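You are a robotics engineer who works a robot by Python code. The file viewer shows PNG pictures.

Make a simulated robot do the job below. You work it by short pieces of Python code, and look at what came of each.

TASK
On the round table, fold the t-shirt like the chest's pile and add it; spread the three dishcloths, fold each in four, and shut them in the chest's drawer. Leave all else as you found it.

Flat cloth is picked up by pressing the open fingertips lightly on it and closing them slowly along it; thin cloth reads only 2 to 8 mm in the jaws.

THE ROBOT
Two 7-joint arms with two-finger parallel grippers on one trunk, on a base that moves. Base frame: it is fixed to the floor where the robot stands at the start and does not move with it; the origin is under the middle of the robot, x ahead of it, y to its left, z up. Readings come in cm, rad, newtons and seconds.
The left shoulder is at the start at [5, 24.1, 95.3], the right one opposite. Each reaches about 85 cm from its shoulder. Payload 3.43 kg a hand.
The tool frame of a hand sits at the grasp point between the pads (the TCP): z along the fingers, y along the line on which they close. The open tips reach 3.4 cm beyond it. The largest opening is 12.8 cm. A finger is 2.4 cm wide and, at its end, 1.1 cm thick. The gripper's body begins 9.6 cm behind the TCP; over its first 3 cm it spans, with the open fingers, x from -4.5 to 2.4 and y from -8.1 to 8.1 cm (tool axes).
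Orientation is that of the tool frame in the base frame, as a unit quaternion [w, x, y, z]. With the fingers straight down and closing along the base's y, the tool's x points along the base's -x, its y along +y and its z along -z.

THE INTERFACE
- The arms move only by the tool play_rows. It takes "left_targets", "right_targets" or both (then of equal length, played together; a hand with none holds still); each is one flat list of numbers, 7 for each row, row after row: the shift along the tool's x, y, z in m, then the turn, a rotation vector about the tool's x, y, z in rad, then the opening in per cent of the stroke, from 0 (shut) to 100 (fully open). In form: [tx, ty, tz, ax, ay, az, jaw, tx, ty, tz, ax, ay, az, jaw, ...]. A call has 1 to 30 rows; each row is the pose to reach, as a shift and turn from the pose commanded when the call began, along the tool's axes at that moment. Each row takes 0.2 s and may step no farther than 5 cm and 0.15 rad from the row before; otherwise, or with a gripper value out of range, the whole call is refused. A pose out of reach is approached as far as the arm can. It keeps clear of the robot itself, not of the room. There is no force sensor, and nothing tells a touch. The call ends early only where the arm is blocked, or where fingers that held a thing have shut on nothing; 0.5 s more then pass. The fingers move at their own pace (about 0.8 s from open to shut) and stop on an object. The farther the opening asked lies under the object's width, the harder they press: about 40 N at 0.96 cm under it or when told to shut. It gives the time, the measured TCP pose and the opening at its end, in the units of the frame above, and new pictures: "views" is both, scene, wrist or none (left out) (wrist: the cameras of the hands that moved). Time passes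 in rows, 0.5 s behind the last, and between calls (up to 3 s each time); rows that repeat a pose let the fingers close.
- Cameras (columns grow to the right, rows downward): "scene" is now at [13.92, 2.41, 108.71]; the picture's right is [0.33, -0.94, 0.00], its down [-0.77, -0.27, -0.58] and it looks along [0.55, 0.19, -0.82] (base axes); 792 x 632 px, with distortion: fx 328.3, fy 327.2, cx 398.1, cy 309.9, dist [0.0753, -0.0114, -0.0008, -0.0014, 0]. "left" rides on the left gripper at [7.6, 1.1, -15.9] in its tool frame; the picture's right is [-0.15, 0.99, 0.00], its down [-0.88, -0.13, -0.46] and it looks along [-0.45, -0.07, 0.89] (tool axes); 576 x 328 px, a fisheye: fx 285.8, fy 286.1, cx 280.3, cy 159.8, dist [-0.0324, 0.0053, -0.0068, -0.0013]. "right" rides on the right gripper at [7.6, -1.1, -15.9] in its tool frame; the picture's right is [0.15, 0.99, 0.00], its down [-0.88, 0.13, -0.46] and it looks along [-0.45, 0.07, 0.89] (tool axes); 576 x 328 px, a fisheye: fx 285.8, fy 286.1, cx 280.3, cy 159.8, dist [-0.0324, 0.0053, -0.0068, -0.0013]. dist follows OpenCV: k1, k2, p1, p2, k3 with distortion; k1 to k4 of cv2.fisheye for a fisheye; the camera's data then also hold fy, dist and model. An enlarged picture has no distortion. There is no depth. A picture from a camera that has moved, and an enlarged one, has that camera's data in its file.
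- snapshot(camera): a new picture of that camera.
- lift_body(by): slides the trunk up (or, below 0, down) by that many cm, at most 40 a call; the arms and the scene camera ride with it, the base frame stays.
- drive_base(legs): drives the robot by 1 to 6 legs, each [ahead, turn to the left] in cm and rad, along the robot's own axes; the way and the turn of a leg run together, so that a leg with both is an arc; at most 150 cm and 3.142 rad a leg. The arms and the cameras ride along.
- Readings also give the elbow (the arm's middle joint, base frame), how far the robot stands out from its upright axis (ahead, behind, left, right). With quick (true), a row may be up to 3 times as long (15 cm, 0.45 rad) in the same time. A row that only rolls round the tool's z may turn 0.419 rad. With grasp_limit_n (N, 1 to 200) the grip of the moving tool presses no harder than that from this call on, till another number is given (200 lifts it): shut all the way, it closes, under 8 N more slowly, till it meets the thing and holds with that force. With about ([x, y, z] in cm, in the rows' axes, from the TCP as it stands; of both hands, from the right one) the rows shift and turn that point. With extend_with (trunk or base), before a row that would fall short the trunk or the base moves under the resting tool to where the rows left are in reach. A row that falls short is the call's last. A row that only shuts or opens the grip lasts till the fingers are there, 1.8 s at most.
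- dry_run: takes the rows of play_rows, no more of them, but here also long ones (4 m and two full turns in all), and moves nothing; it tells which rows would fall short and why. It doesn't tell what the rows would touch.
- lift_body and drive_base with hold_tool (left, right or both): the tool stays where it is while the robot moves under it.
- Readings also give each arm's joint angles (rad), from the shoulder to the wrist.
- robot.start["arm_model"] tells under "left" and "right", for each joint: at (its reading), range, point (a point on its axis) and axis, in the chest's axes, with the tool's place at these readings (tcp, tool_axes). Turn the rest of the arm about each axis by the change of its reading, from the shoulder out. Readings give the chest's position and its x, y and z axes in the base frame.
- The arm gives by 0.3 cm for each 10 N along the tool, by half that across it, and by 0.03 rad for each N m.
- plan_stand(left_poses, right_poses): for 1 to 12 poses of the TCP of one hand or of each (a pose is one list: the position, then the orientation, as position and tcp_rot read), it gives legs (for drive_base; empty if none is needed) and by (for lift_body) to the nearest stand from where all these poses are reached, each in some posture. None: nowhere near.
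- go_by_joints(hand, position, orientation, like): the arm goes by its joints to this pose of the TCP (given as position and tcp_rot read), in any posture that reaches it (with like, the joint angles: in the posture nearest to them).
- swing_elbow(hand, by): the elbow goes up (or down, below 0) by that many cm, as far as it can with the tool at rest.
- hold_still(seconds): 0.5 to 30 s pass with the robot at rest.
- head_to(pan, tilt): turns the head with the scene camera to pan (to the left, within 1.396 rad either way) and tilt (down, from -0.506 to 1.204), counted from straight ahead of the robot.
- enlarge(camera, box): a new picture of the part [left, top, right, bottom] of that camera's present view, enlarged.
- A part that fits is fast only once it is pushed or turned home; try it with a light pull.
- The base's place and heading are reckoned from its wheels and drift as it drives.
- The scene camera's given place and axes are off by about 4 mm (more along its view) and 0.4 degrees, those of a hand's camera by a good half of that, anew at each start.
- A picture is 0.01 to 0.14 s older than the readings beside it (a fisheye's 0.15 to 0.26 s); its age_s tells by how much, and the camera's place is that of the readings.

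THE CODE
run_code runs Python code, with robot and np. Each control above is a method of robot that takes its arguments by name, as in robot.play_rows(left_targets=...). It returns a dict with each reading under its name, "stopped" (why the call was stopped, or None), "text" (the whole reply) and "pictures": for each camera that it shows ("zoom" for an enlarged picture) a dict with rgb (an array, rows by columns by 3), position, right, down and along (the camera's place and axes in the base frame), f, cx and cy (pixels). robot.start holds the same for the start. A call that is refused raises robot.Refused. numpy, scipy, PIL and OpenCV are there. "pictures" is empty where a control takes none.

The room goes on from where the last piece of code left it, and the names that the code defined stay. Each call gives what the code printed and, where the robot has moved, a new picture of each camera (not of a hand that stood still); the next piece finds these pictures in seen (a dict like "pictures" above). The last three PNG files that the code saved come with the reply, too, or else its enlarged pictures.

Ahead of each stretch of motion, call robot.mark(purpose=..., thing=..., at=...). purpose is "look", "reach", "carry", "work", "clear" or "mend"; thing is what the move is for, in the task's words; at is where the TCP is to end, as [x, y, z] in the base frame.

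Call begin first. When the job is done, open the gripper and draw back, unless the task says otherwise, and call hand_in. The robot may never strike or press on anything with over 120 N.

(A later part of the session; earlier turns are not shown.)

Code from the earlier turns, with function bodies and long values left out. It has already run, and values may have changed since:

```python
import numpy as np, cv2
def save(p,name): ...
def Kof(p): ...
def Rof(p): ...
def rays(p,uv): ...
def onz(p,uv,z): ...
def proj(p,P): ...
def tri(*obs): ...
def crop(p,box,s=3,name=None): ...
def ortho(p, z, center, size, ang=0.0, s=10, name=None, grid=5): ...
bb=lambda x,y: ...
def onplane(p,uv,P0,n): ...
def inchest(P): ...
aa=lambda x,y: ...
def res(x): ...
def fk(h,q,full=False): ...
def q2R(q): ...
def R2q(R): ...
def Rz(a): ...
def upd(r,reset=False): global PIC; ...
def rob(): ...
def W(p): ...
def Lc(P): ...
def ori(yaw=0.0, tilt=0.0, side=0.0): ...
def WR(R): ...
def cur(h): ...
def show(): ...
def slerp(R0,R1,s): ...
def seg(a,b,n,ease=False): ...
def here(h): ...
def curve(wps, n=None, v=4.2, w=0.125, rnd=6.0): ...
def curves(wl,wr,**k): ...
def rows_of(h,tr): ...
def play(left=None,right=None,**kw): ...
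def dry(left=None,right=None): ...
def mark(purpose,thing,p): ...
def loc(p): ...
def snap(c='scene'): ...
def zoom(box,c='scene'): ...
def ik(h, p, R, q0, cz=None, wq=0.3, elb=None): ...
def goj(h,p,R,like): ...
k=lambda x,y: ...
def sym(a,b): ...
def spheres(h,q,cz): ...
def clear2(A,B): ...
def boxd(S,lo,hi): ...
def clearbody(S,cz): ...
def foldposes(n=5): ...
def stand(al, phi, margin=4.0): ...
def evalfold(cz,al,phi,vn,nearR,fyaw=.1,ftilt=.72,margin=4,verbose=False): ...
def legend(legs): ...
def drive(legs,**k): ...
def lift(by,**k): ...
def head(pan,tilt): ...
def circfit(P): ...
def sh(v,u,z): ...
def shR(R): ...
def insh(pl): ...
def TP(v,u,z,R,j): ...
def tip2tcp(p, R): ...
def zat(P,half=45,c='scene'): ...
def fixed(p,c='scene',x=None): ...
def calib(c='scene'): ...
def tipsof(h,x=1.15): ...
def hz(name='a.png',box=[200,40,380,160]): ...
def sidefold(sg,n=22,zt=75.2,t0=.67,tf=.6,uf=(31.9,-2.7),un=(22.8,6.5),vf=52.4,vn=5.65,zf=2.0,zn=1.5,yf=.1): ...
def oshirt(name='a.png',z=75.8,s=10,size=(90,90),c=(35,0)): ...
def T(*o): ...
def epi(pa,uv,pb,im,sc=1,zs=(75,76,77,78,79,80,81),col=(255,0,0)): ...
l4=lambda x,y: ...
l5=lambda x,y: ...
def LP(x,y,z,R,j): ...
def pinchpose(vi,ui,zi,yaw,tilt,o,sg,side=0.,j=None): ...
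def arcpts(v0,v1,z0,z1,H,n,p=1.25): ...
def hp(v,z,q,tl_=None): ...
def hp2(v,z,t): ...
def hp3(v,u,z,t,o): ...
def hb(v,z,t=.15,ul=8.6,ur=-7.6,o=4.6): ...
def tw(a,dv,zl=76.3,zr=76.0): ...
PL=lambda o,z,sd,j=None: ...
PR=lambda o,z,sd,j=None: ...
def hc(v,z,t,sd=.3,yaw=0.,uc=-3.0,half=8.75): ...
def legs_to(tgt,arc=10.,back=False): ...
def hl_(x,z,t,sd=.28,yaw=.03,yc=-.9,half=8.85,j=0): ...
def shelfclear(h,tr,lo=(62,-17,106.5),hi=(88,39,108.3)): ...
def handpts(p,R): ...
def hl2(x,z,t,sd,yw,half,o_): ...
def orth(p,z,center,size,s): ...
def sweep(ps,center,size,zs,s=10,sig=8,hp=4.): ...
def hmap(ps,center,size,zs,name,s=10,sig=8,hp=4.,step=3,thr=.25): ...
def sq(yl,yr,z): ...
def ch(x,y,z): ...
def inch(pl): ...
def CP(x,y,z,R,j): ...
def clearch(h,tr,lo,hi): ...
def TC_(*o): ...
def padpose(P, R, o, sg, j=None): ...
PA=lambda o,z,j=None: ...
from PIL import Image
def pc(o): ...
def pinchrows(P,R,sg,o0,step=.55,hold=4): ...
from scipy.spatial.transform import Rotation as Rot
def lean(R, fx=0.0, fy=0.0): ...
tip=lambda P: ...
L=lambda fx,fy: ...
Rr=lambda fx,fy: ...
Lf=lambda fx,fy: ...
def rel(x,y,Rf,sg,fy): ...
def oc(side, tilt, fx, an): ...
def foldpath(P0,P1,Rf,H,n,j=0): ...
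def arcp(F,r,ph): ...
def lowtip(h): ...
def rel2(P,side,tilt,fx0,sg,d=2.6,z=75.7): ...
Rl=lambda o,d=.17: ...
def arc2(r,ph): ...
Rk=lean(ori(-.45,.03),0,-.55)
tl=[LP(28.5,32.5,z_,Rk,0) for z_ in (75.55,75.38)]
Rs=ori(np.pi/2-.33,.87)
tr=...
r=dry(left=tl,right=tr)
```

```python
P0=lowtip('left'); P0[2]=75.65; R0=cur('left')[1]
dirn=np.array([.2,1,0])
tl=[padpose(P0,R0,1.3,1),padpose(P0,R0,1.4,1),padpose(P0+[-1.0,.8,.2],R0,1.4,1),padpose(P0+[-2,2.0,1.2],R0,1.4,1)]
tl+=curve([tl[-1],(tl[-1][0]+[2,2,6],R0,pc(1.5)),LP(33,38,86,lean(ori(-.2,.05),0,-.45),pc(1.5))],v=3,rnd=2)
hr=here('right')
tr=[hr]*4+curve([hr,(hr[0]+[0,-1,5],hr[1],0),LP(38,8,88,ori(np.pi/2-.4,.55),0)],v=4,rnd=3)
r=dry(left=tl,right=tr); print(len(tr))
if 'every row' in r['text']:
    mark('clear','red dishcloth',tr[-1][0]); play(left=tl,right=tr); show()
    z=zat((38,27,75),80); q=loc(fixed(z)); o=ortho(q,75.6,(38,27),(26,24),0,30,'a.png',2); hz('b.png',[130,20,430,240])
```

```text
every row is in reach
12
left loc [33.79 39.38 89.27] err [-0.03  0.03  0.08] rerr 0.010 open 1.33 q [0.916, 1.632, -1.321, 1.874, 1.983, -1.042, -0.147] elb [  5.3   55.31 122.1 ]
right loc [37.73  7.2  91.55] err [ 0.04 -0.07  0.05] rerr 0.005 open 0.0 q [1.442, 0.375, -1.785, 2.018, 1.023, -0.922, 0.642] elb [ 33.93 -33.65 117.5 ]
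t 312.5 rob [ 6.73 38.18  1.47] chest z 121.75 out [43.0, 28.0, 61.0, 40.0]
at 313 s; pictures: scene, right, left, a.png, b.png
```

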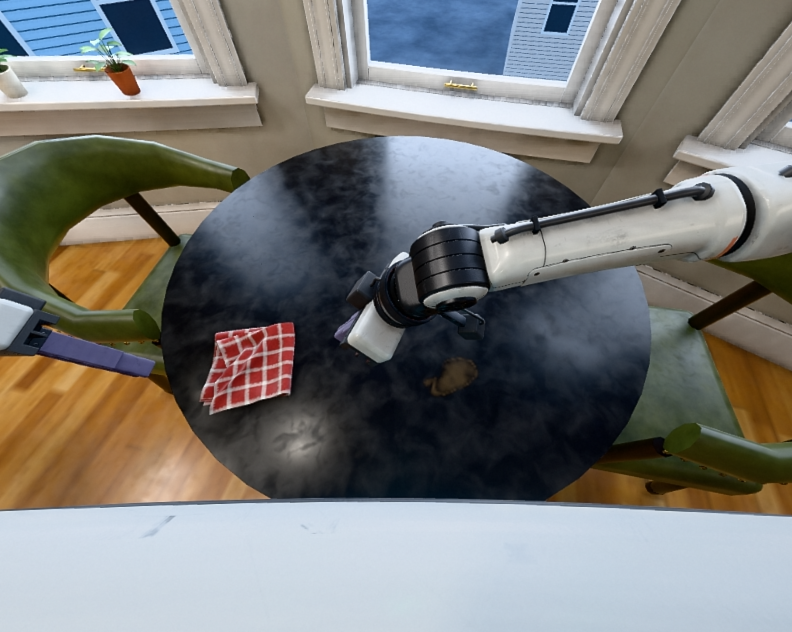

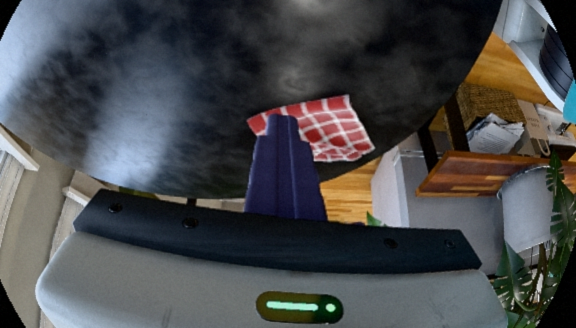

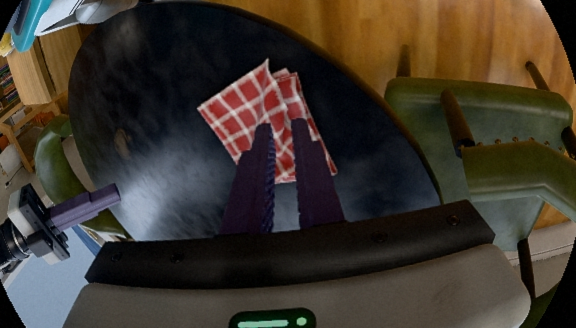

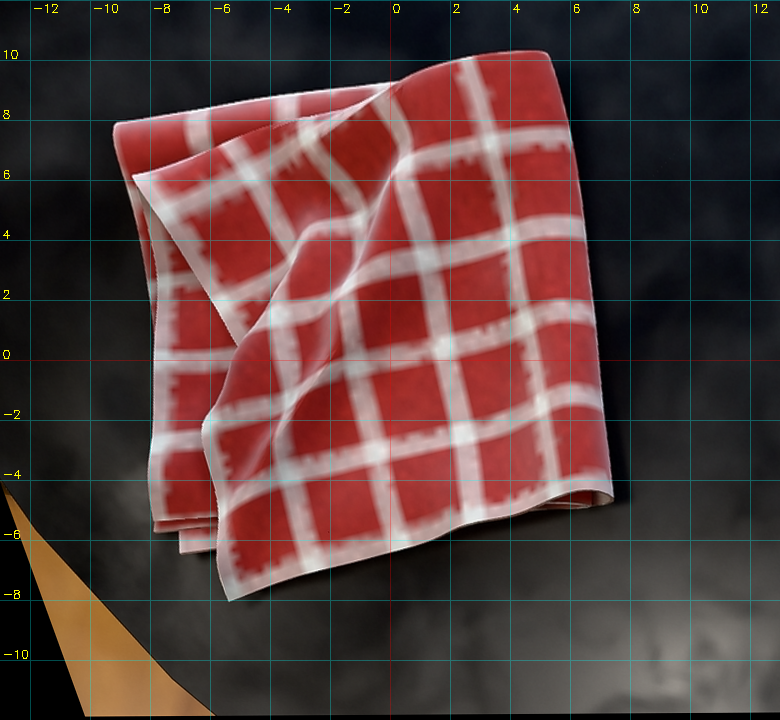

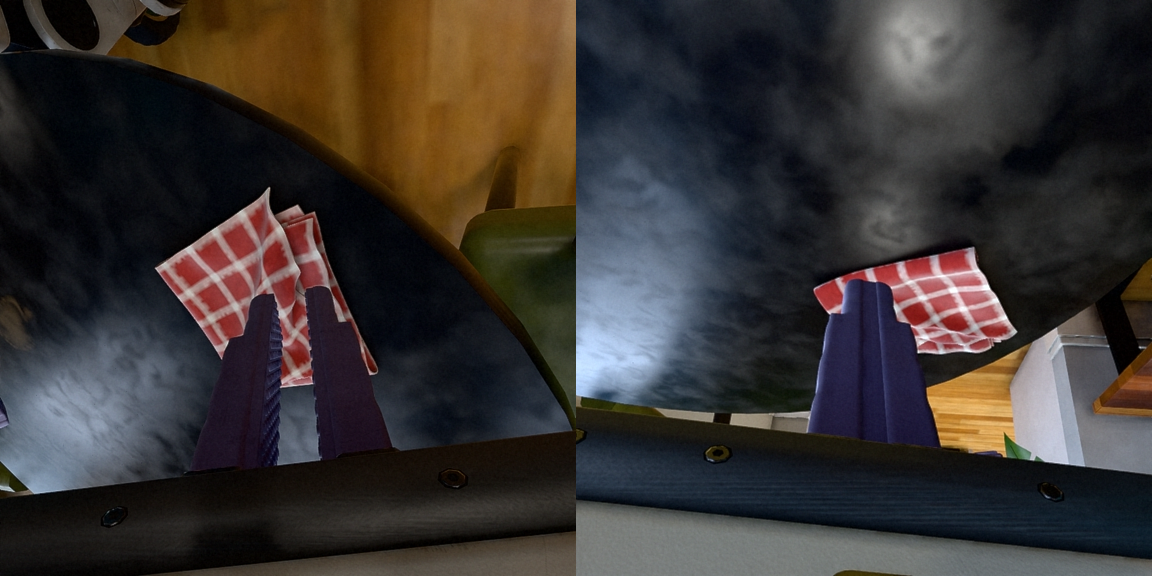

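```python
RLs=ori(-.35,.6); RRs=ori(.35,.6)
tl,tr=curves([here('left'),LP(42,32,100,lean(ori(-.3,.3),0,-.15),pc(3)),LP(46,27,117,RLs,pc(5))],[here('right'),LP(42,-10,100,ori(.8,.55),pc(3)),LP(46,-24,117,RRs,pc(5))],v=4,w=.13,rnd=3)
r=dry(left=tl,right=tr); print(len(tl))
if 'every row' in r['text']:
    mark('reach','blue and green dishcloths',tl[-1][0]); play(left=tl,right=tr); show()
```

```text
every row is in reach
12
left loc [ 45.04  27.36 120.6 ] err [-0.05  0.03  0.14] rerr 0.002 open 4.85 q [1.628, 1.19, -0.953, 2.089, 1.606, -1.634, 0.56] elb [ 17.95  52.31 123.6 ]
right loc [ 45.01 -24.42 120.57] err [-0.08 -0.09  0.11] rerr 0.003 open 5.11 q [2.037, 1.168, -1.435, 2.105, 1.676, -1.47, 0.637] elb [ 17.   -51.77 128.2 ]
t 315.6 rob [ 6.73 38.18  1.47] chest z 121.66 out [49.0, 28.0, 59.0, 58.0]
at 316 s; pictures: scene, right, left
```

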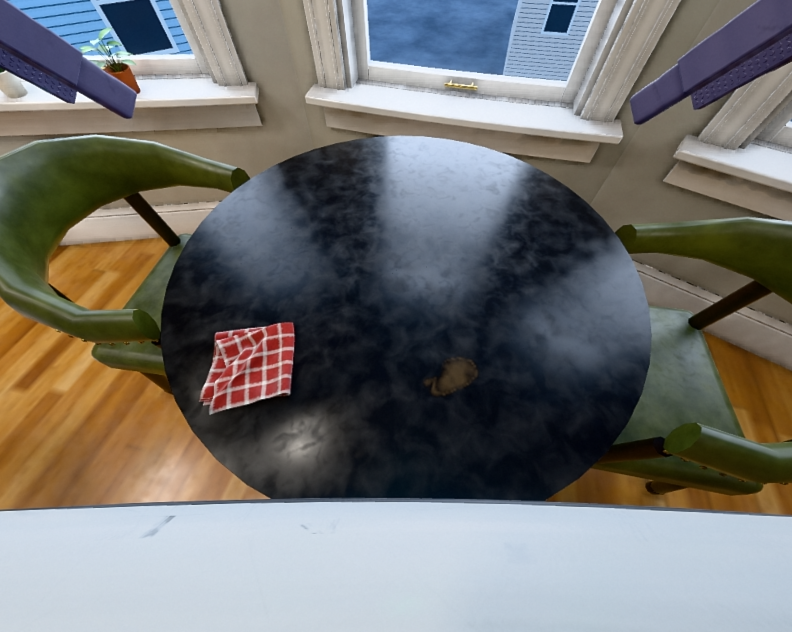

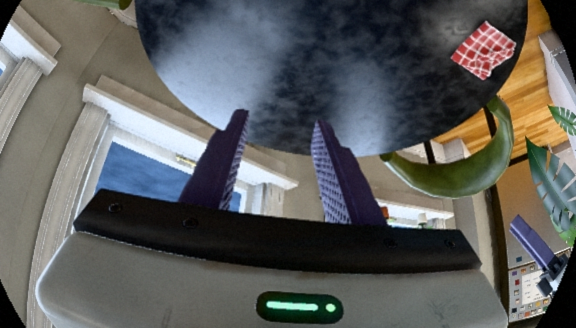

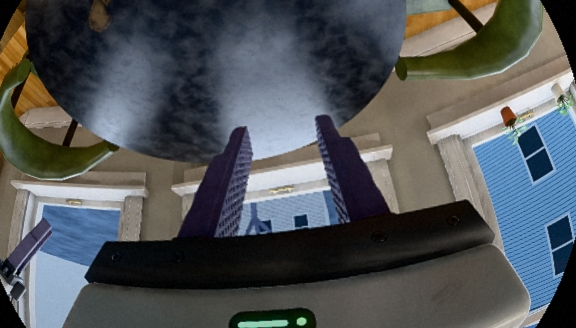

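```python
robot.mark(purpose='reach',thing='blue and green dishcloths',at=[55,45,120.6])
r=drive([[-10,0],[0,-1.69]]); print(r['stopped']); p=head(0,.6); show(); print(inch(np.zeros(3)))
```

```text
None
left loc [ 45.18  26.88 120.55] err [-0.02  0.05  0.  ] rerr 0.003 open 4.85 q [1.625, 1.192, -0.951, 2.089, 1.606, -1.628, 0.553] elb [ 18.    51.92 123.5 ]
right loc [ 45.05 -24.86 120.55] err [0.01 0.03 0.01] rerr 0.002 open 5.11 q [2.035, 1.169, -1.431, 2.105, 1.674, -1.468, 0.637] elb [ 16.98 -52.23 128.1 ]
t 322.0 rob [ 5.8  28.28 -0.2 ] chest z 121.66 out [49.0, 28.0, 59.0, 58.0]
[0.01 1.97 0.  ]
at 322 s; pictures: scene, right, left
```

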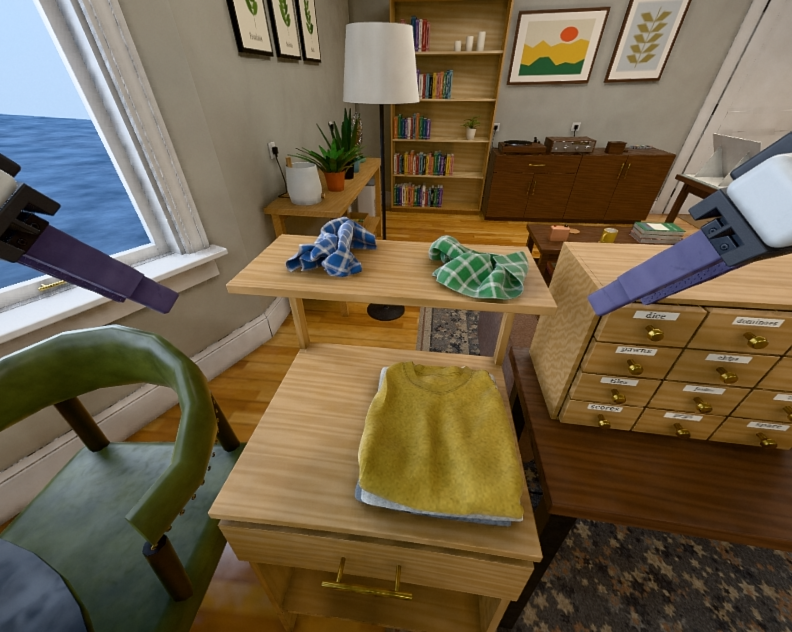

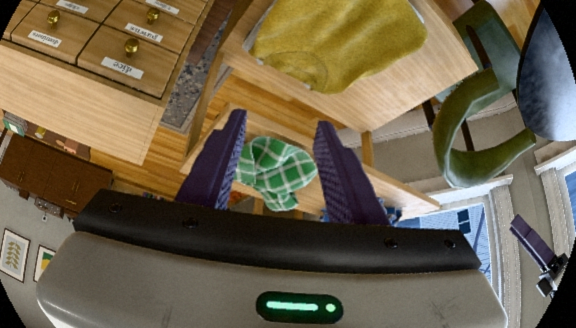

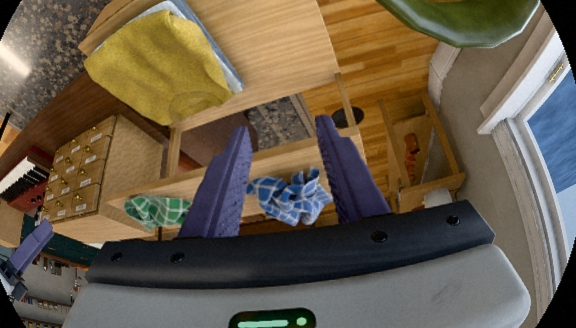

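```python
zb0=zoom([275,195,395,291]); zg0=zoom([420,215,540,311]); save(zb0['rgb'],'a.png'); save(zg0['rgb'],'b.png')
zl0=zoom([235,150,345,240],'left'); zr0=zoom([225,120,335,220],'right'); 
Image.fromarray(np.hstack([cv2.resize(np.asarray(k['rgb']),(576,500)) for k in (zl0,zr0)]).astype(np.uint8)).save('c.png')
q=loc(fixed(snap()))
for uv in [(228,286),(556,307),(280,234),(527,246)]: print(onz(q,uv,108.2))
print('chest',onz(q,(209,513),75.05),onz(q,(542,556),75.05)); print('cab',onz(q,(564,242),112),onz(q,(600,290),112))
print('cloths',onz(q,(330,262),109),onz(q,(480,278),109))
```

```text
[ 65.73  28.67 108.2 ]
[ 59.77 -25.19 108.2 ]
[ 89.35  26.82 108.2 ]
[ 83.31 -28.17 108.2 ]
chest [44.91 31.9  75.05] [ 38.63 -23.18  75.05]
cab [ 76.39 -32.03 112.  ] [ 58.65 -29.97 112.  ]
cloths [ 73.73  12.73 109.  ] [ 67.71 -14.85 109.  ]
at 322 s; pictures: a.png, b.png, c.png
```

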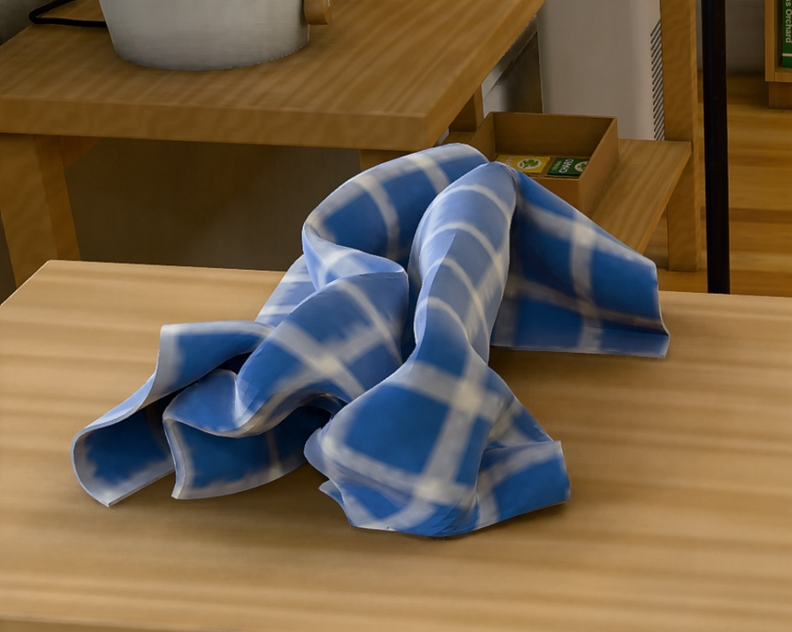

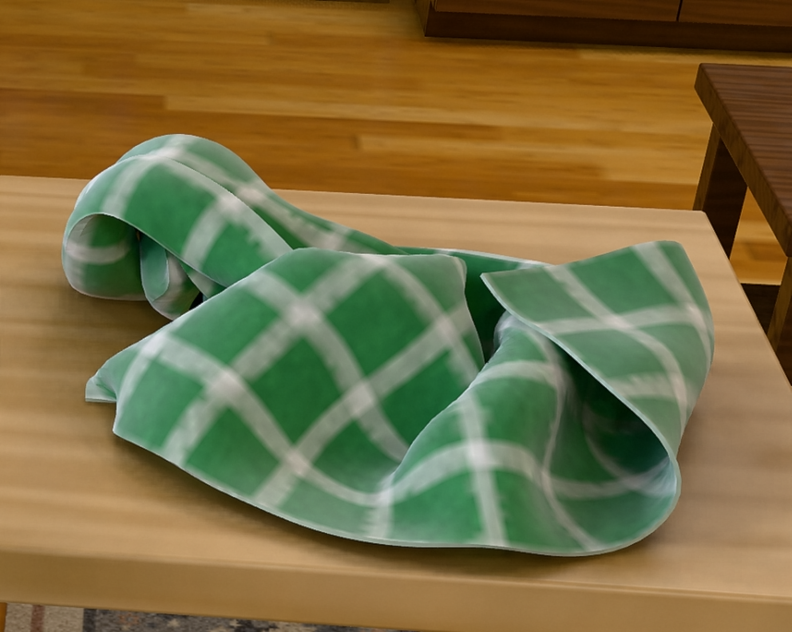

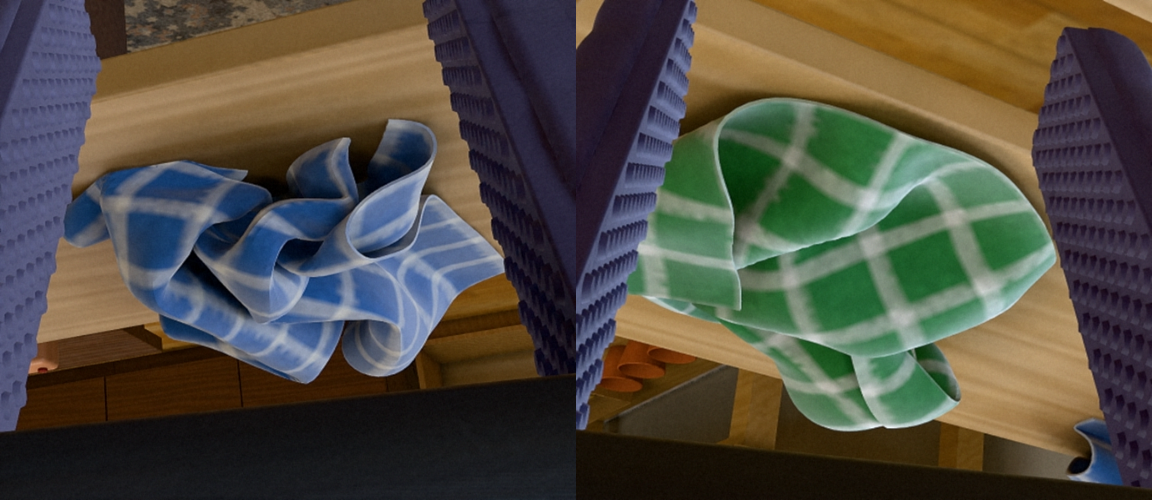

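```python
robot.mark(purpose='reach',thing='blue and green dishcloths',at=[69,43,120.6])
r=drive([[14,0]]); print(r['stopped']); show()
zb1=zat((60,13,111),75); zg1=zat((55,-14,111),75); save(zb1['rgb'],'a.png'); save(zg1['rgb'],'b.png')
```

```text
None
left loc [ 45.18  27.21 120.54] err [0. 0. 0.] rerr 0.000 open 4.85 q [1.625, 1.192, -0.951, 2.089, 1.606, -1.628, 0.553] elb [ 17.75  52.14 123.5 ]
right loc [ 45.41 -24.53 120.53] err [0. 0. 0.] rerr 0.000 open 5.11 q [2.035, 1.169, -1.431, 2.107, 1.674, -1.468, 0.637] elb [ 17.46 -52.05 128.1 ]
t 323.6 rob [19.08 25.46 -0.21] chest z 121.66 out [49.0, 28.0, 59.0, 58.0]
at 324 s; pictures: scene, right, left, a.png, b.png
```

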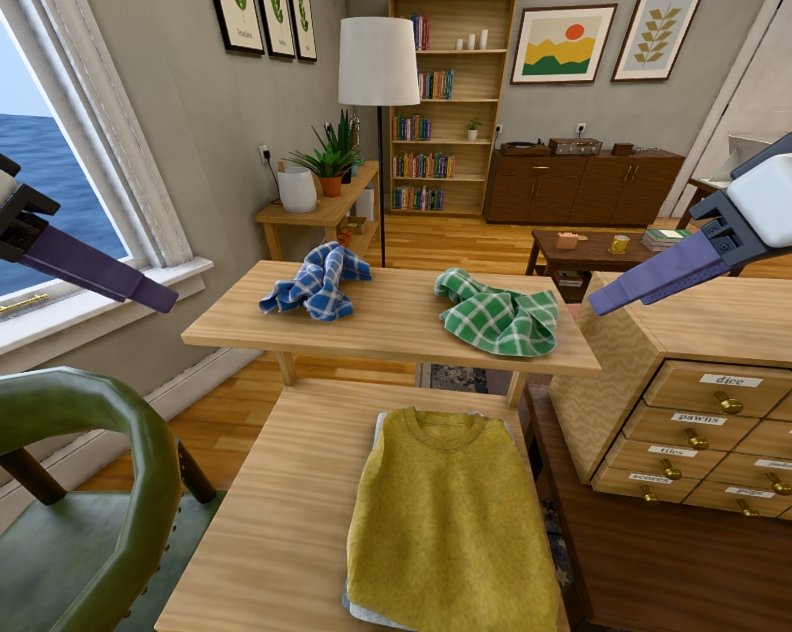

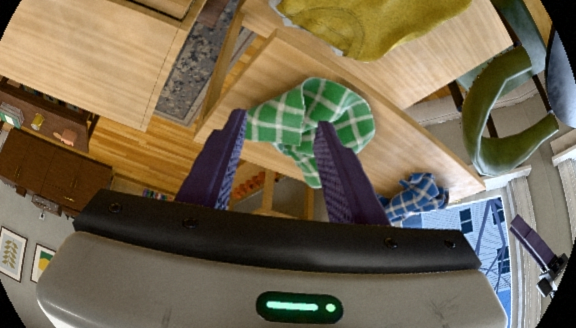

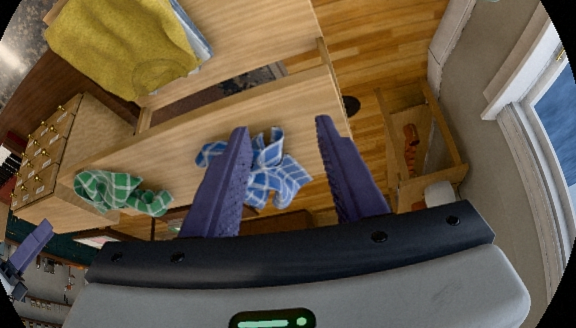

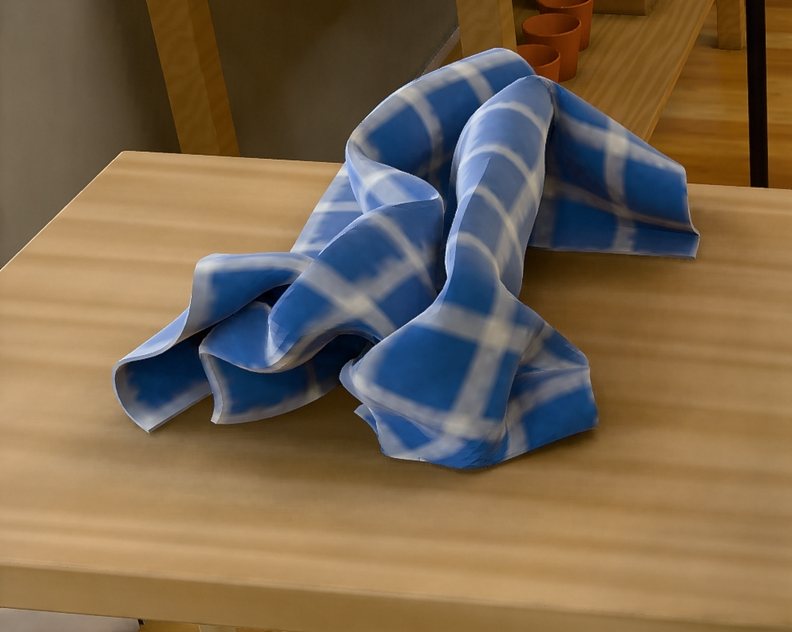

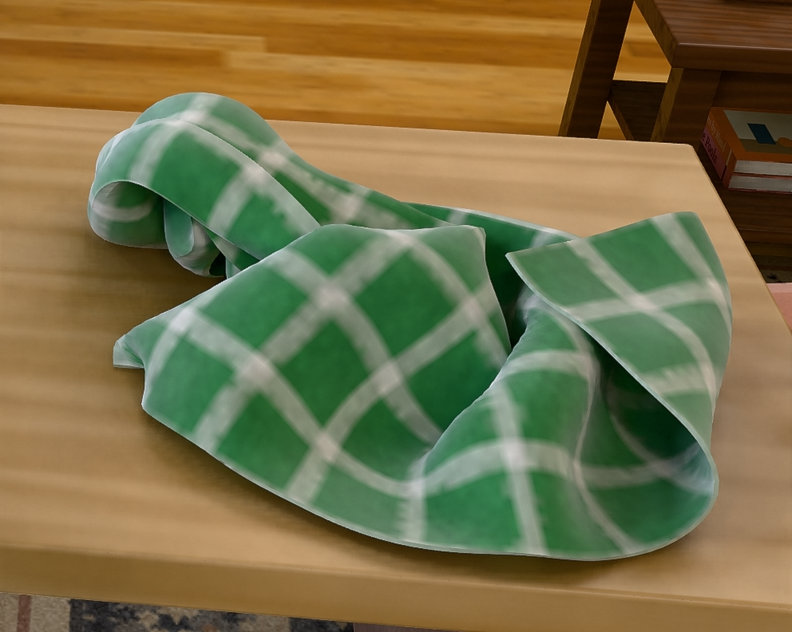

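```python
zl1=zoom([225,110,335,220],'left'); zr1=zoom([235,60,385,200],'right'); zl2=zoom([60,145,190,240],'left'); zr2=zoom([370,150,460,240],'right')
save(zl1['rgb'],'a.png'); save(zr1['rgb'],'b.png'); 
Image.fromarray(np.hstack([np.asarray(k['rgb']) if np.asarray(k['rgb']).shape[0]==576 else np.pad(np.asarray(k['rgb']),((0,576-np.asarray(k['rgb']).shape[0]),(0,0),(0,0))) for k in (zl2,zr2)]).astype(np.uint8)).save('c.png'); print([np.asarray(k['rgb']).shape for k in (zl1,zr1,zl2,zr2)])
```

```text
[(576, 576, 3), (576, 576, 3), (576, 576, 3), (576, 576, 3)]
at 324 s; pictures: a.png, b.png, c.png
```

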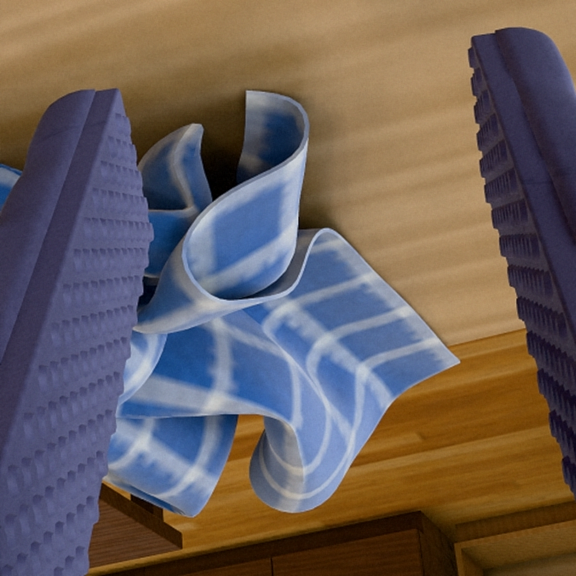

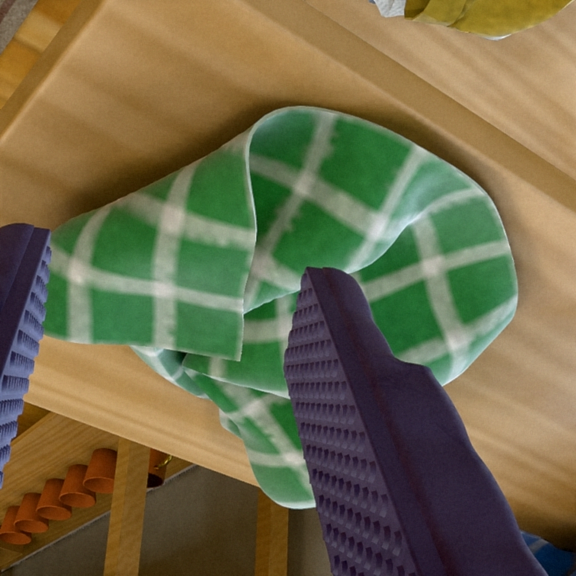

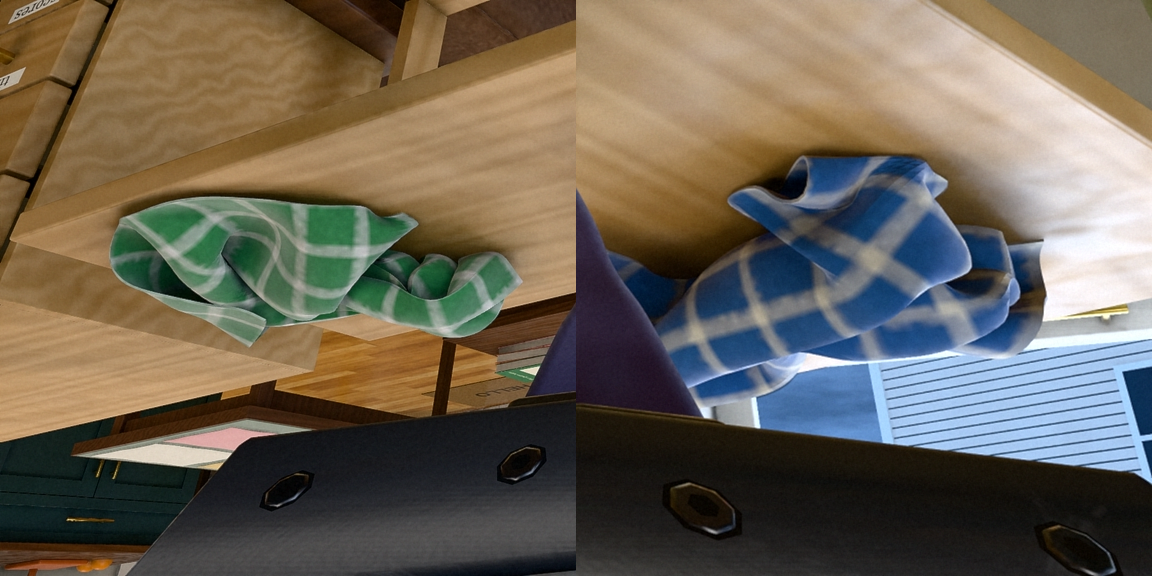

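```python
Sb=loc(fixed(zb1)); Sg=loc(fixed(zg1)); L1=loc(fixed(zl1,'left')); R1=loc(fixed(zr1,'right')); L2=loc(fixed(zl2,'left')); R2=loc(fixed(zr2,'right'))
def T(n,*o):
    P,e=tri(*o); print(n,P.round(2),e); return P
T('g corner',(Sg,(506,255)),(R1,(240,360)),(L2,(250,346)))
T('g near edge l1',(Sg,(572,315)),(R1,(243,305)))
T('g near edge l2',(Sg,(640,385)),(R1,(255,240)))
T('g far edge l1',(Sg,(577,240)),(R1,(165,350)))
T('g cross11',(Sg,(641,304)),(R1,(167,293)))
T('g cross', (Sg,(510,455)),(R1,(378,222)))
T('g corner2',(Sg,(113,365)),(L2,(405,214)))
T('g bend',(Sg,(143,405)),(L2,(365,207)))
T('b corner',(Sb,(150,432)),(L1,(246,91)),(R2,(1044-576,240)))
T('b loop',(Sb,(113,372)),(L1,(307,130)))
T('b top',(Sb,(196,262)),(L1,(186,260)))
T('b corner2',(Sb,(214,423)),(L1,(203,126)))
T('b bend2',(Sb,(201,347)),(L1,(195,205)))
print(onz(Sb,(150,432),108.2), onz(L1,(458,361),108.3),onz(L1,(325,230),108.3),onz(Sb,(697,257),108.3))
```

```text
g corner [ 56.73 -16.83 112.34] [0.47, 0.52, 0.88]
g near edge l1 [ 54.78 -18.   111.17] [0.07, 0.07]
g near edge l2 [ 52.31 -19.09 110.69] [0.07, 0.07]
g far edge l1 [ 58.03 -19.08 111.52] [0.05, 0.05]
g cross11 [ 55.73 -20.22 110.96] [0.02, 0.02]
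g cross [ 50.96 -15.63 109.42] [0.08, 0.08]
g corner2 [ 57.73  -6.27 107.4 ] [0.08, 0.08]
g bend [ 55.74  -6.93 107.5 ] [0.12, 0.12]
b corner [ 58.5   20.3  107.43] [0.23, 0.13, 0.16]
b loop [ 59.08  21.5  109.  ] [0.19, 0.19]
b top [ 58.65  18.22 112.41] [0.71, 0.71]
b corner2 [ 58.8   18.67 107.67] [0.06, 0.06]
b bend2 [ 58.58  18.47 110.3 ] [0.12, 0.12]
[ 57.48  20.04 108.2 ] [ 75.52  19.22 108.3 ] [ 64.6   19.34 108.3 ] [ 67.8    4.86 108.3 ]
at 324 s; pictures: none, as the robot has not moved
```

```python
print(onz(Sb,(210,393),107.4),onz(L1,(238,185),107.4))
print('shelf',tri((loc(fixed(snap())),(601,369)),(L2,(20,243))), onz(loc(fixed(snap())),(182,335),107.4),onz(loc(fixed(snap())),(601,369),107.4))
def TPose(tipc,R,o): return (np.array(tipc,float)-R[:,2]*3.4,R,pc(o))
RbG=ori(-.08,1.33); Pb=np.array([61.2,21.45,109.1])
yw=-.55; RgG=lean(ori(yw+np.pi/2,0),1.2*np.cos(yw),1.2*np.sin(yw)); Pg=np.array([55.9,-19.6,111.0])
print(RgG.round(2))
tl,tr=curves([here('left'),TPose(Pb-RbG[:,2]*10+[0,1,1.5],ori(-.15,1.2),3),TPose(Pb-RbG[:,2]*5.5,RbG,2.8)],[here('right'),TPose(Pg-RgG[:,2]*8+[0,0,1.5],RgG,2.6),TPose(Pg-RgG[:,2]*6,RgG,2.6)],v=3,w=.12,rnd=3)
r=dry(left=tl,right=tr); print(len(tl))
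def handbox(P,R):
    g=[(x,y,z) for x in(-5.3,2.4) for y in(-8.9,0,8.9) for z in(-9.6,-14)]+[(10.5,y,z) for y in(-3.5,3.5) for z in(-14,-20)]+[(x,y,3.4) for x in(-1.2,1.2) for y in(-2.5,2.5)]
    return P+np.array(g)@R.T
for t in(tl+[TPose(Pb,RbG,2.8)],tr+[TPose(Pg,RgG,2.6)]):
    print([round(min(boxd(np.c_[np.array([inch(p) for p in handbox(P,R)]),np.zeros(20)],(61.5,-17,105.5),(88,39,107.4)),99),1) for P,R,j in t])
```

```text
[ 60.69  19.43 107.4 ] [ 62.33  17.8  107.4 ]
shelf (array([ 48.18, -26.11, 106.96]), [0.29, 0.29]) [ 53.39  30.33 107.4 ] [ 47.32 -25.54 107.4 ]
[[-0.52 -0.31  0.79]
 [-0.85  0.19 -0.49]
 [ 0.   -0.93 -0.36]]
left hand would fall short: row 9, 10 (row 9: joint 4 at its end (1 is at the shoulder); short by 0.5 cm and 0.035 rad; another posture of the arm reaches the last pose; with extend_with the robot looks for a place from which the rows are in reach)
13
[np.float64(10.3), np.float64(9.5), np.float64(8.7), np.float64(7.9), np.float64(7.2), np.float64(6.5), np.float64(5.8), np.float64(5.2), np.float64(4.6), np.float64(3.9), np.float64(3.0), np.float64(2.2), np.float64(1.8), np.float64(0.5)]
[np.float64(9.3), np.float64(8.7), np.float64(8.1), np.float64(7.6), np.float64(7.2), np.float64(6.8), np.float64(6.5), np.float64(6.2), np.float64(6.0), np.float64(5.8), np.float64(5.7), np.float64(4.7), np.float64(3.4), np.float64(1.3)]
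at 324 s; pictures: scene
```

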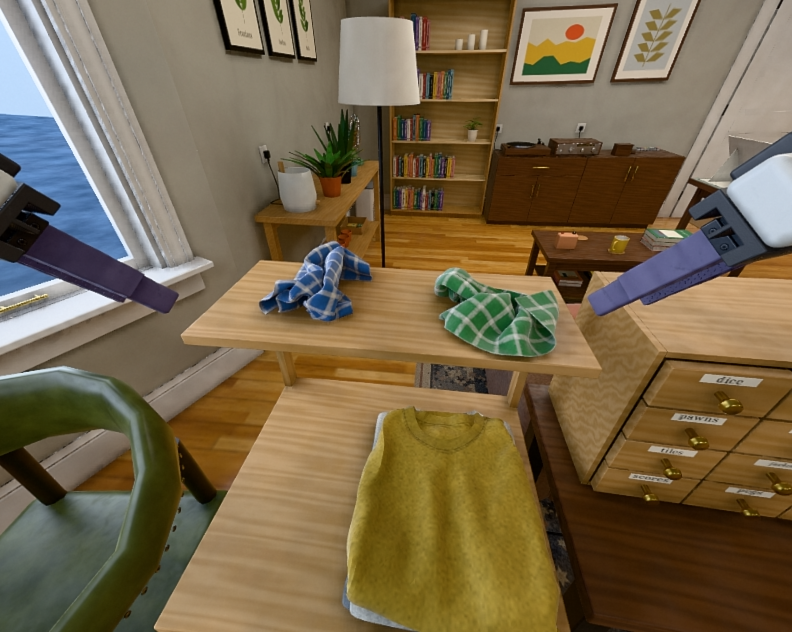

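```python
RbG=ori(-.35,1.3); Pb=np.array([61.0,20.75,109.15])
tl,tr=curves([here('left'),TPose(Pb-RbG[:,2]*8+[0,0,2.5],ori(-.35,1.15),3),TPose(Pb-RbG[:,2]*5.5,RbG,2.8)],[here('right'),TPose(Pg-RgG[:,2]*8+[0,0,1.5],RgG,2.6),TPose(Pg-RgG[:,2]*6,RgG,2.6)],v=3,w=.12,rnd=3)
r=dry(left=tl,right=tr); print(len(tl))
if 'every row' in r['text']:
    mark('reach','blue and green dishcloth corners',tl[-1][0]); play(left=tl,right=tr); show()
    Zl,Zr=hz('a.png',[190,50,370,230]); zb2=zat((59,19,110),55); zg2=zat((54,-18,110),55); save(zb2['rgb'],'b.png'); save(zg2['rgb'],'c.png')
```

```text
every row is in reach
13
left loc [ 52.87  23.65 111.56] err [-0.08 -0.04  0.03] rerr 0.004 open 2.85 q [1.009, 1.388, -1.119, 2.325, 0.335, -0.613, 1.176] elb [ 11.67  54.01 118.51]
right loc [ 48.34 -14.99 114.4 ] err [-0.09  0.03 -0.01] rerr 0.002 open 2.6 q [2.283, 0.155, -2.142, 2.164, 1.15, -1.759, 0.86] elb [ 29.1  -27.44 141.1 ]
t 327.2 rob [19.13 25.45 -0.21] chest z 121.67 out [57.0, 28.0, 61.0, 34.0]
at 327 s; pictures: scene, right, left, a.png, b.png, c.png
```

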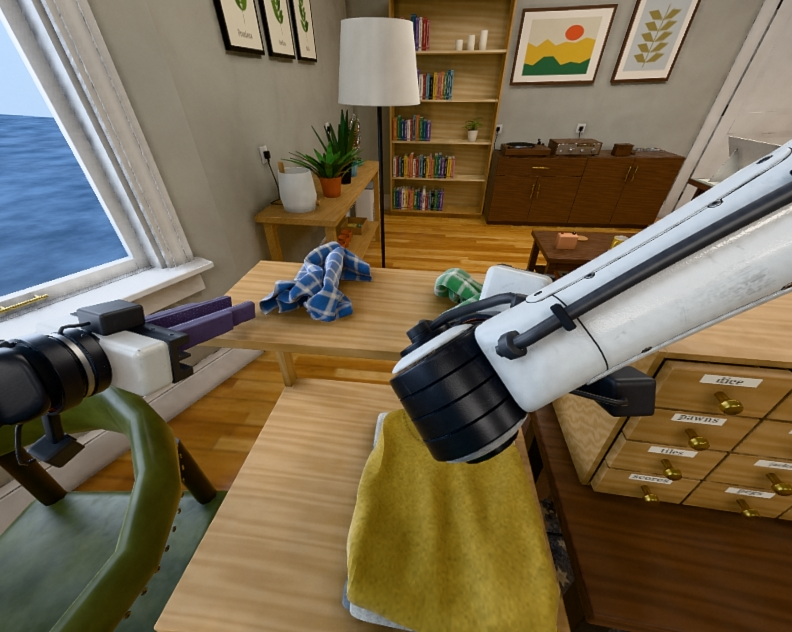

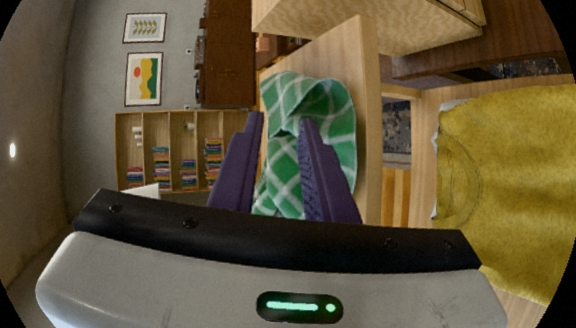

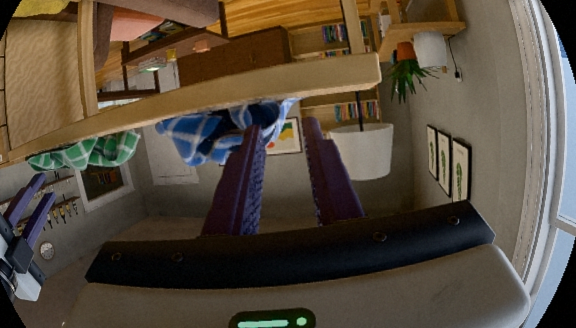

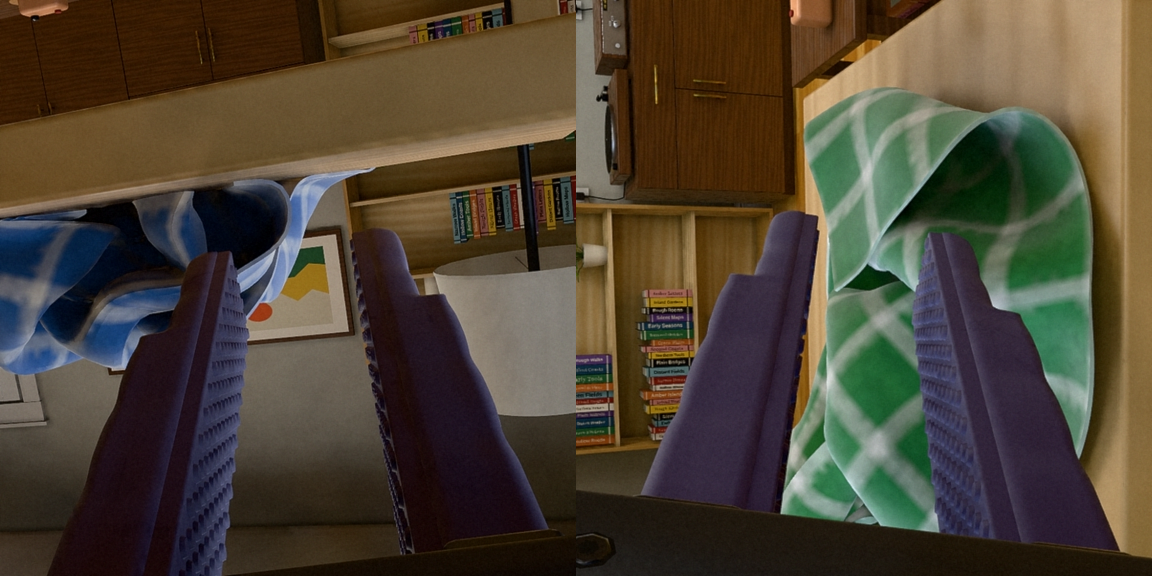

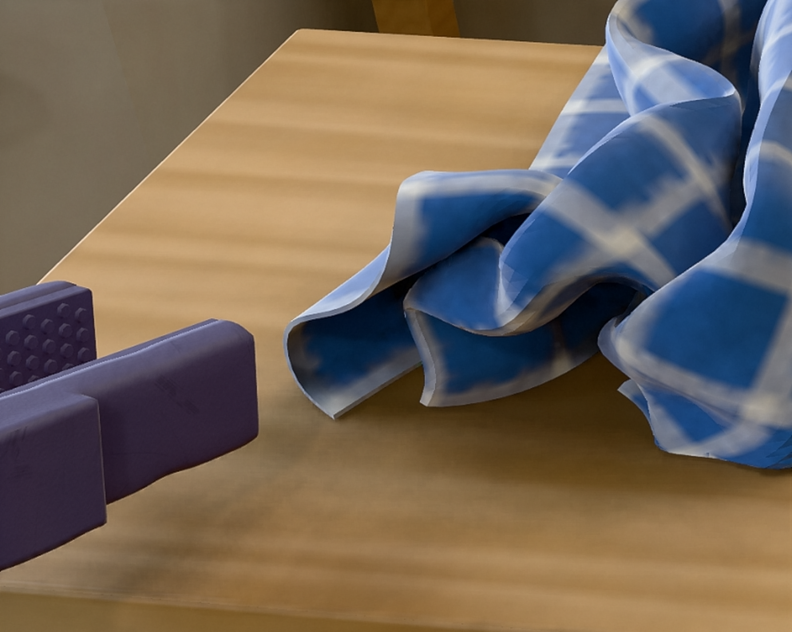

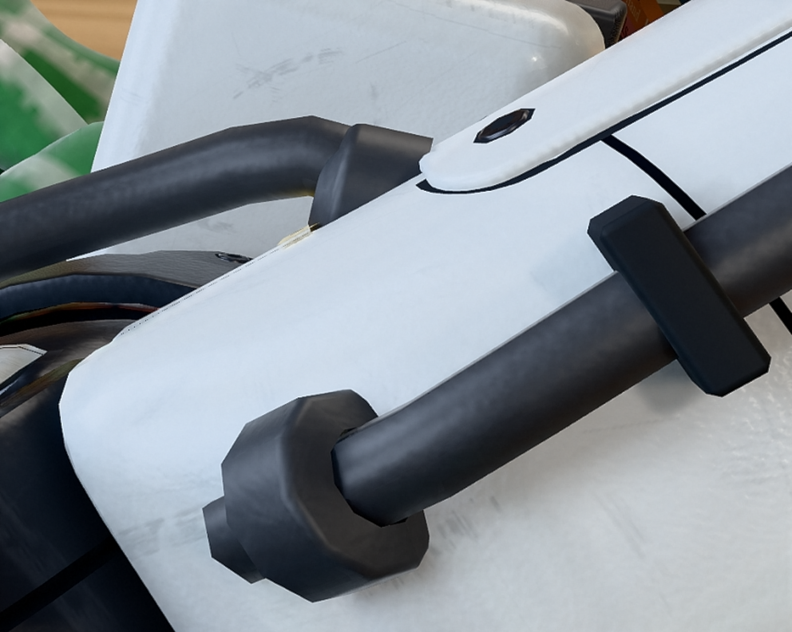

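```python
def overlay(pic,pose,cam='scene',o=None,im=None):
    P,R,j=pose; o=j/100*12.8 if o is None else o; q=loc(fixed(pic,cam)); im=np.asarray(pic['rgb']).astype(np.uint8).copy() if im is None else im
    for sg,col in((1,(255,255,0)),(-1,(255,0,255))):
        for quad in ([(-1.2,o/2,3.4),(1.2,o/2,3.4),(1.2,o/2,0.4),(-1.2,o/2,0.4)],[(-1.2,o/2,3.4),(1.2,o/2,3.4),(1.2,o/2+.85,3.4),(-1.2,o/2+.85,3.4)]):
            pts=P+(np.array(quad)*[1,sg,1])@R.T; uv=np.array(proj(q,pts)).reshape(-1,2); cv2.polylines(im,[uv.round().astype(np.int32)],True,col,1)
    return im
RR_=loc(fixed(Zr,'right')); LL_=loc(fixed(Zl,'left'))
gc=T('g corner',(Sg,(506,255)),(RR_,(830-576,294))); g1=T('l1',(Sg,(572,315)),(RR_,(872-576,250))); g2=T('l2',(Sg,(640,385)),(RR_,(920-576,186)))
for P in (gc,g1,g2): print(((P-Pg)@RgG).round(2))
Sb2=loc(fixed(zb2)); bc=T('b corner',(Sb2,(335,418)),(LL_,(232,182)),(L1,(246,91))); b1=T('b loop',(Sb2,(287,335)),(LL_,(289,205)),(L1,(307,130))); b2=T('b2',(Sb2,(388,252)),(LL_,(240,272)))
for P in (bc,b1,b2): print(((P-Pb)@RbG).round(2))
save(np.hstack([overlay(Zl,TPose(Pb,RbG,2.8),'left'),overlay(Zr,TPose(Pg,RgG,2.6),'right')]),'a.png'); save(overlay(zb2,TPose(Pb,RbG,2.8)),'b.png'); save(overlay(zg1,TPose(Pg,RgG,2.6)),'c.png')
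```

```text
g corner [ 56.87 -16.76 111.92] [0.13, 0.13]
l1 [ 54.39 -17.81 111.54] [0.02, 0.02]
l2 [ 52.44 -19.19 110.77] [0.11, 0.11]
[-2.93 -0.62 -0.95]
[-0.74  0.3  -2.27]
[ 1.46  1.36 -2.86]
b corner [ 57.94  20.32 107.82] [0.01, 0.08, 0.09]
b loop [ 59.18  21.42 108.81] [0.27, 0.19, 0.1]
b2 [ 59.97  19.14 110.59] [0.15, 0.15]
[ 2.01 -1.45 -2.27]
[ 0.85  0.01 -1.77]
[-1.28 -1.86 -0.78]
at 327 s; pictures: a.png, b.png, c.png
```

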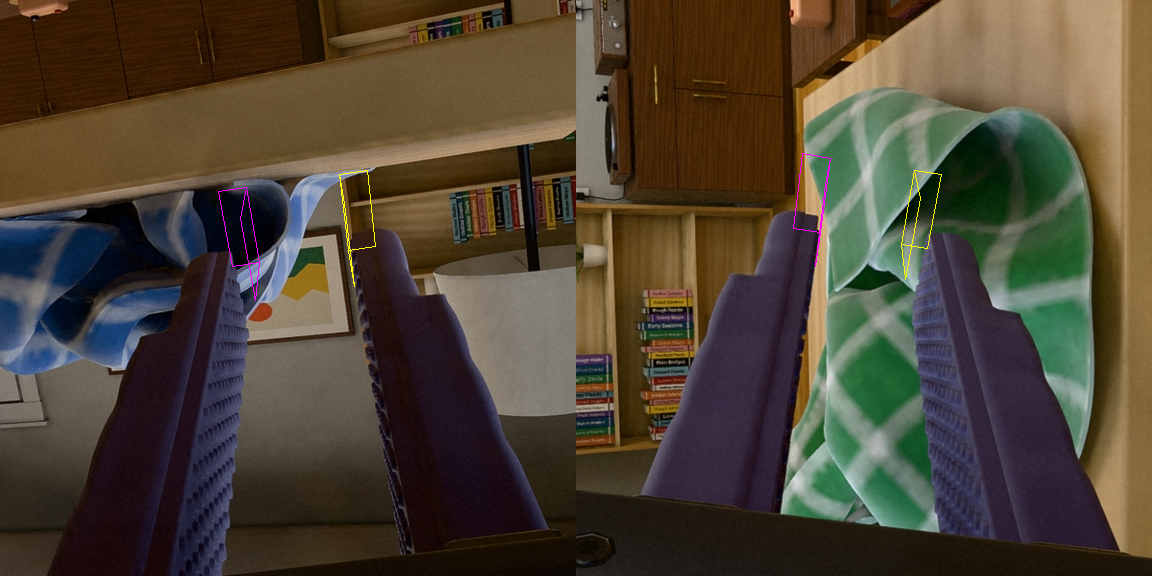

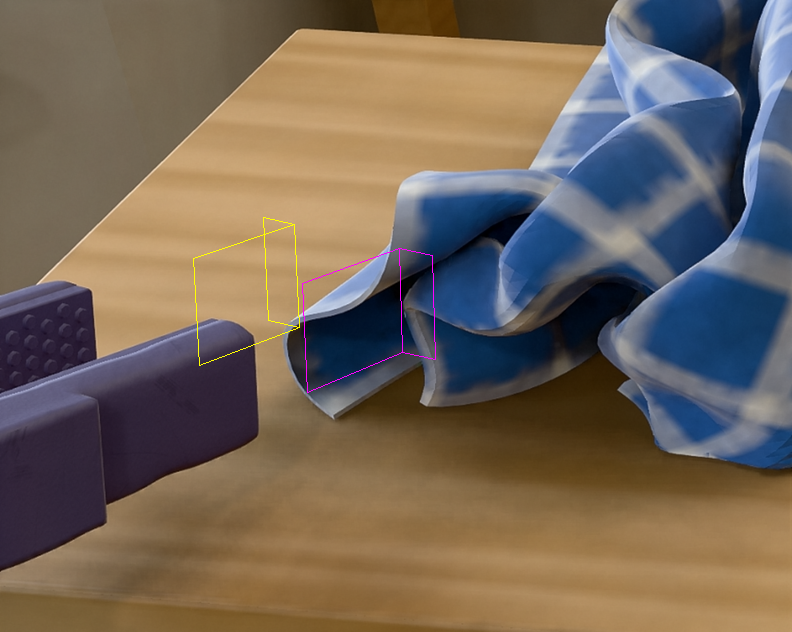

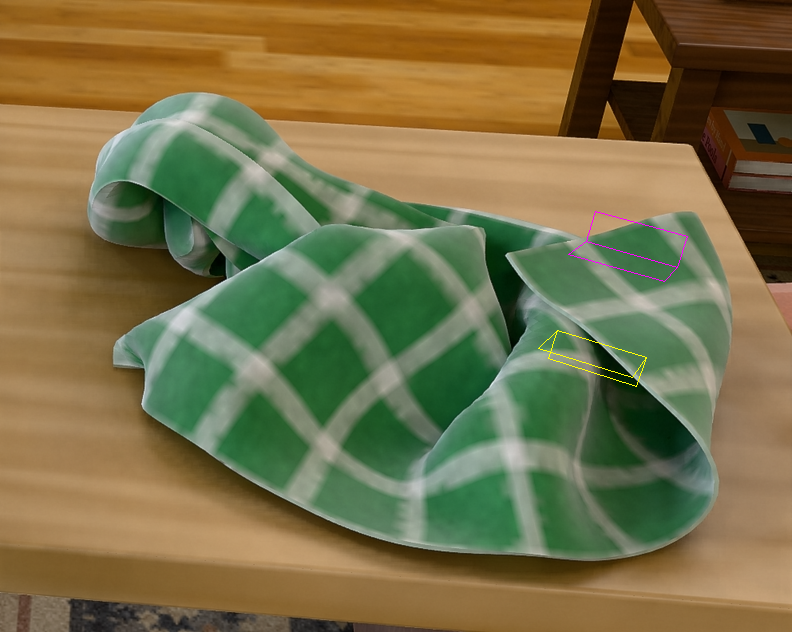

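```python
rz=lambda a:Rot.from_rotvec([0,0,a]).as_matrix()
Rb2=RbG@rz(.52); Pb2=Pb+Rb2@np.array([-.55,-.3,.7]); Rg2=RgG@rz(.35); Pg2=Pg+Rg2@np.array([0,.3,0])
for P in (bc,b1,b2,np.array([58.58,18.47,110.3])): print(((P-Pb2)@Rb2).round(2))
for P in (gc,g1,g2): print(((P-Pg2)@Rg2).round(2))
tl=curve([here('left'),TPose(Pb2-Rb2[:,2]*4.2,Rb2,2.0)],5,rnd=1)+[TPose(Pb2-Rb2[:,2]*d,Rb2,2.0) for d in (3,1.8,.7,0)]+[TPose(Pb2,Rb2,0)]*3
tr=curve([here('right'),TPose(Pg2-Rg2[:,2]*4.5,Rg2,2.2)],5,rnd=1)+[TPose(Pg2-Rg2[:,2]*d,Rg2,2.2) for d in (3.2,1.9,.7,0)]+[TPose(Pg2,Rg2,0)]*3
print(min((P+R@np.array([x,y,3.4]))[2] for P,R,j in tl for x in(-1.2,1.2) for y in(-1.85,1.85)))
r=dry(left=tl,right=tr)
if 'every row' in r['text']:
    mark('reach','blue and green dishcloth corners',tl[-1][0]); play(left=tl,right=tr); show()
    Zl,Zr=hz('a.png',[190,50,370,230]); zb2=zat((59,19,110),55); save(zb2['rgb'],'b.png')
```

```text
[ 1.58 -1.96 -2.97]
[ 1.29 -0.11 -2.47]
[-1.48 -0.68 -1.48]
[-1.54 -1.93 -2.44]
[-2.96  0.13 -0.95]
[-0.59  0.24 -2.27]
[ 1.83  0.48 -2.86]
107.3898627552568
every row is in reach
left loc [ 58.41  21.11 110.24] err [-0.05  0.    0.05] rerr 0.003 open 0.0 q [1.14, 1.176, -1.255, 2.14, 0.3, -0.646, 0.644] elb [ 17.56  51.82 116.5 ]
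right loc [ 53.05 -17.81 111.98] err [-0.11 -0.    0.01] rerr 0.003 open 0.16 q [2.185, 0.248, -2.225, 2.079, 0.972, -1.689, 1.127] elb [ 30.65 -30.37 138.2 ]
t 330.4 rob [19.13 25.44 -0.21] chest z 121.61 out [62.0, 28.0, 59.0, 37.0]
at 330 s; pictures: scene, right, left, a.png, b.png
```

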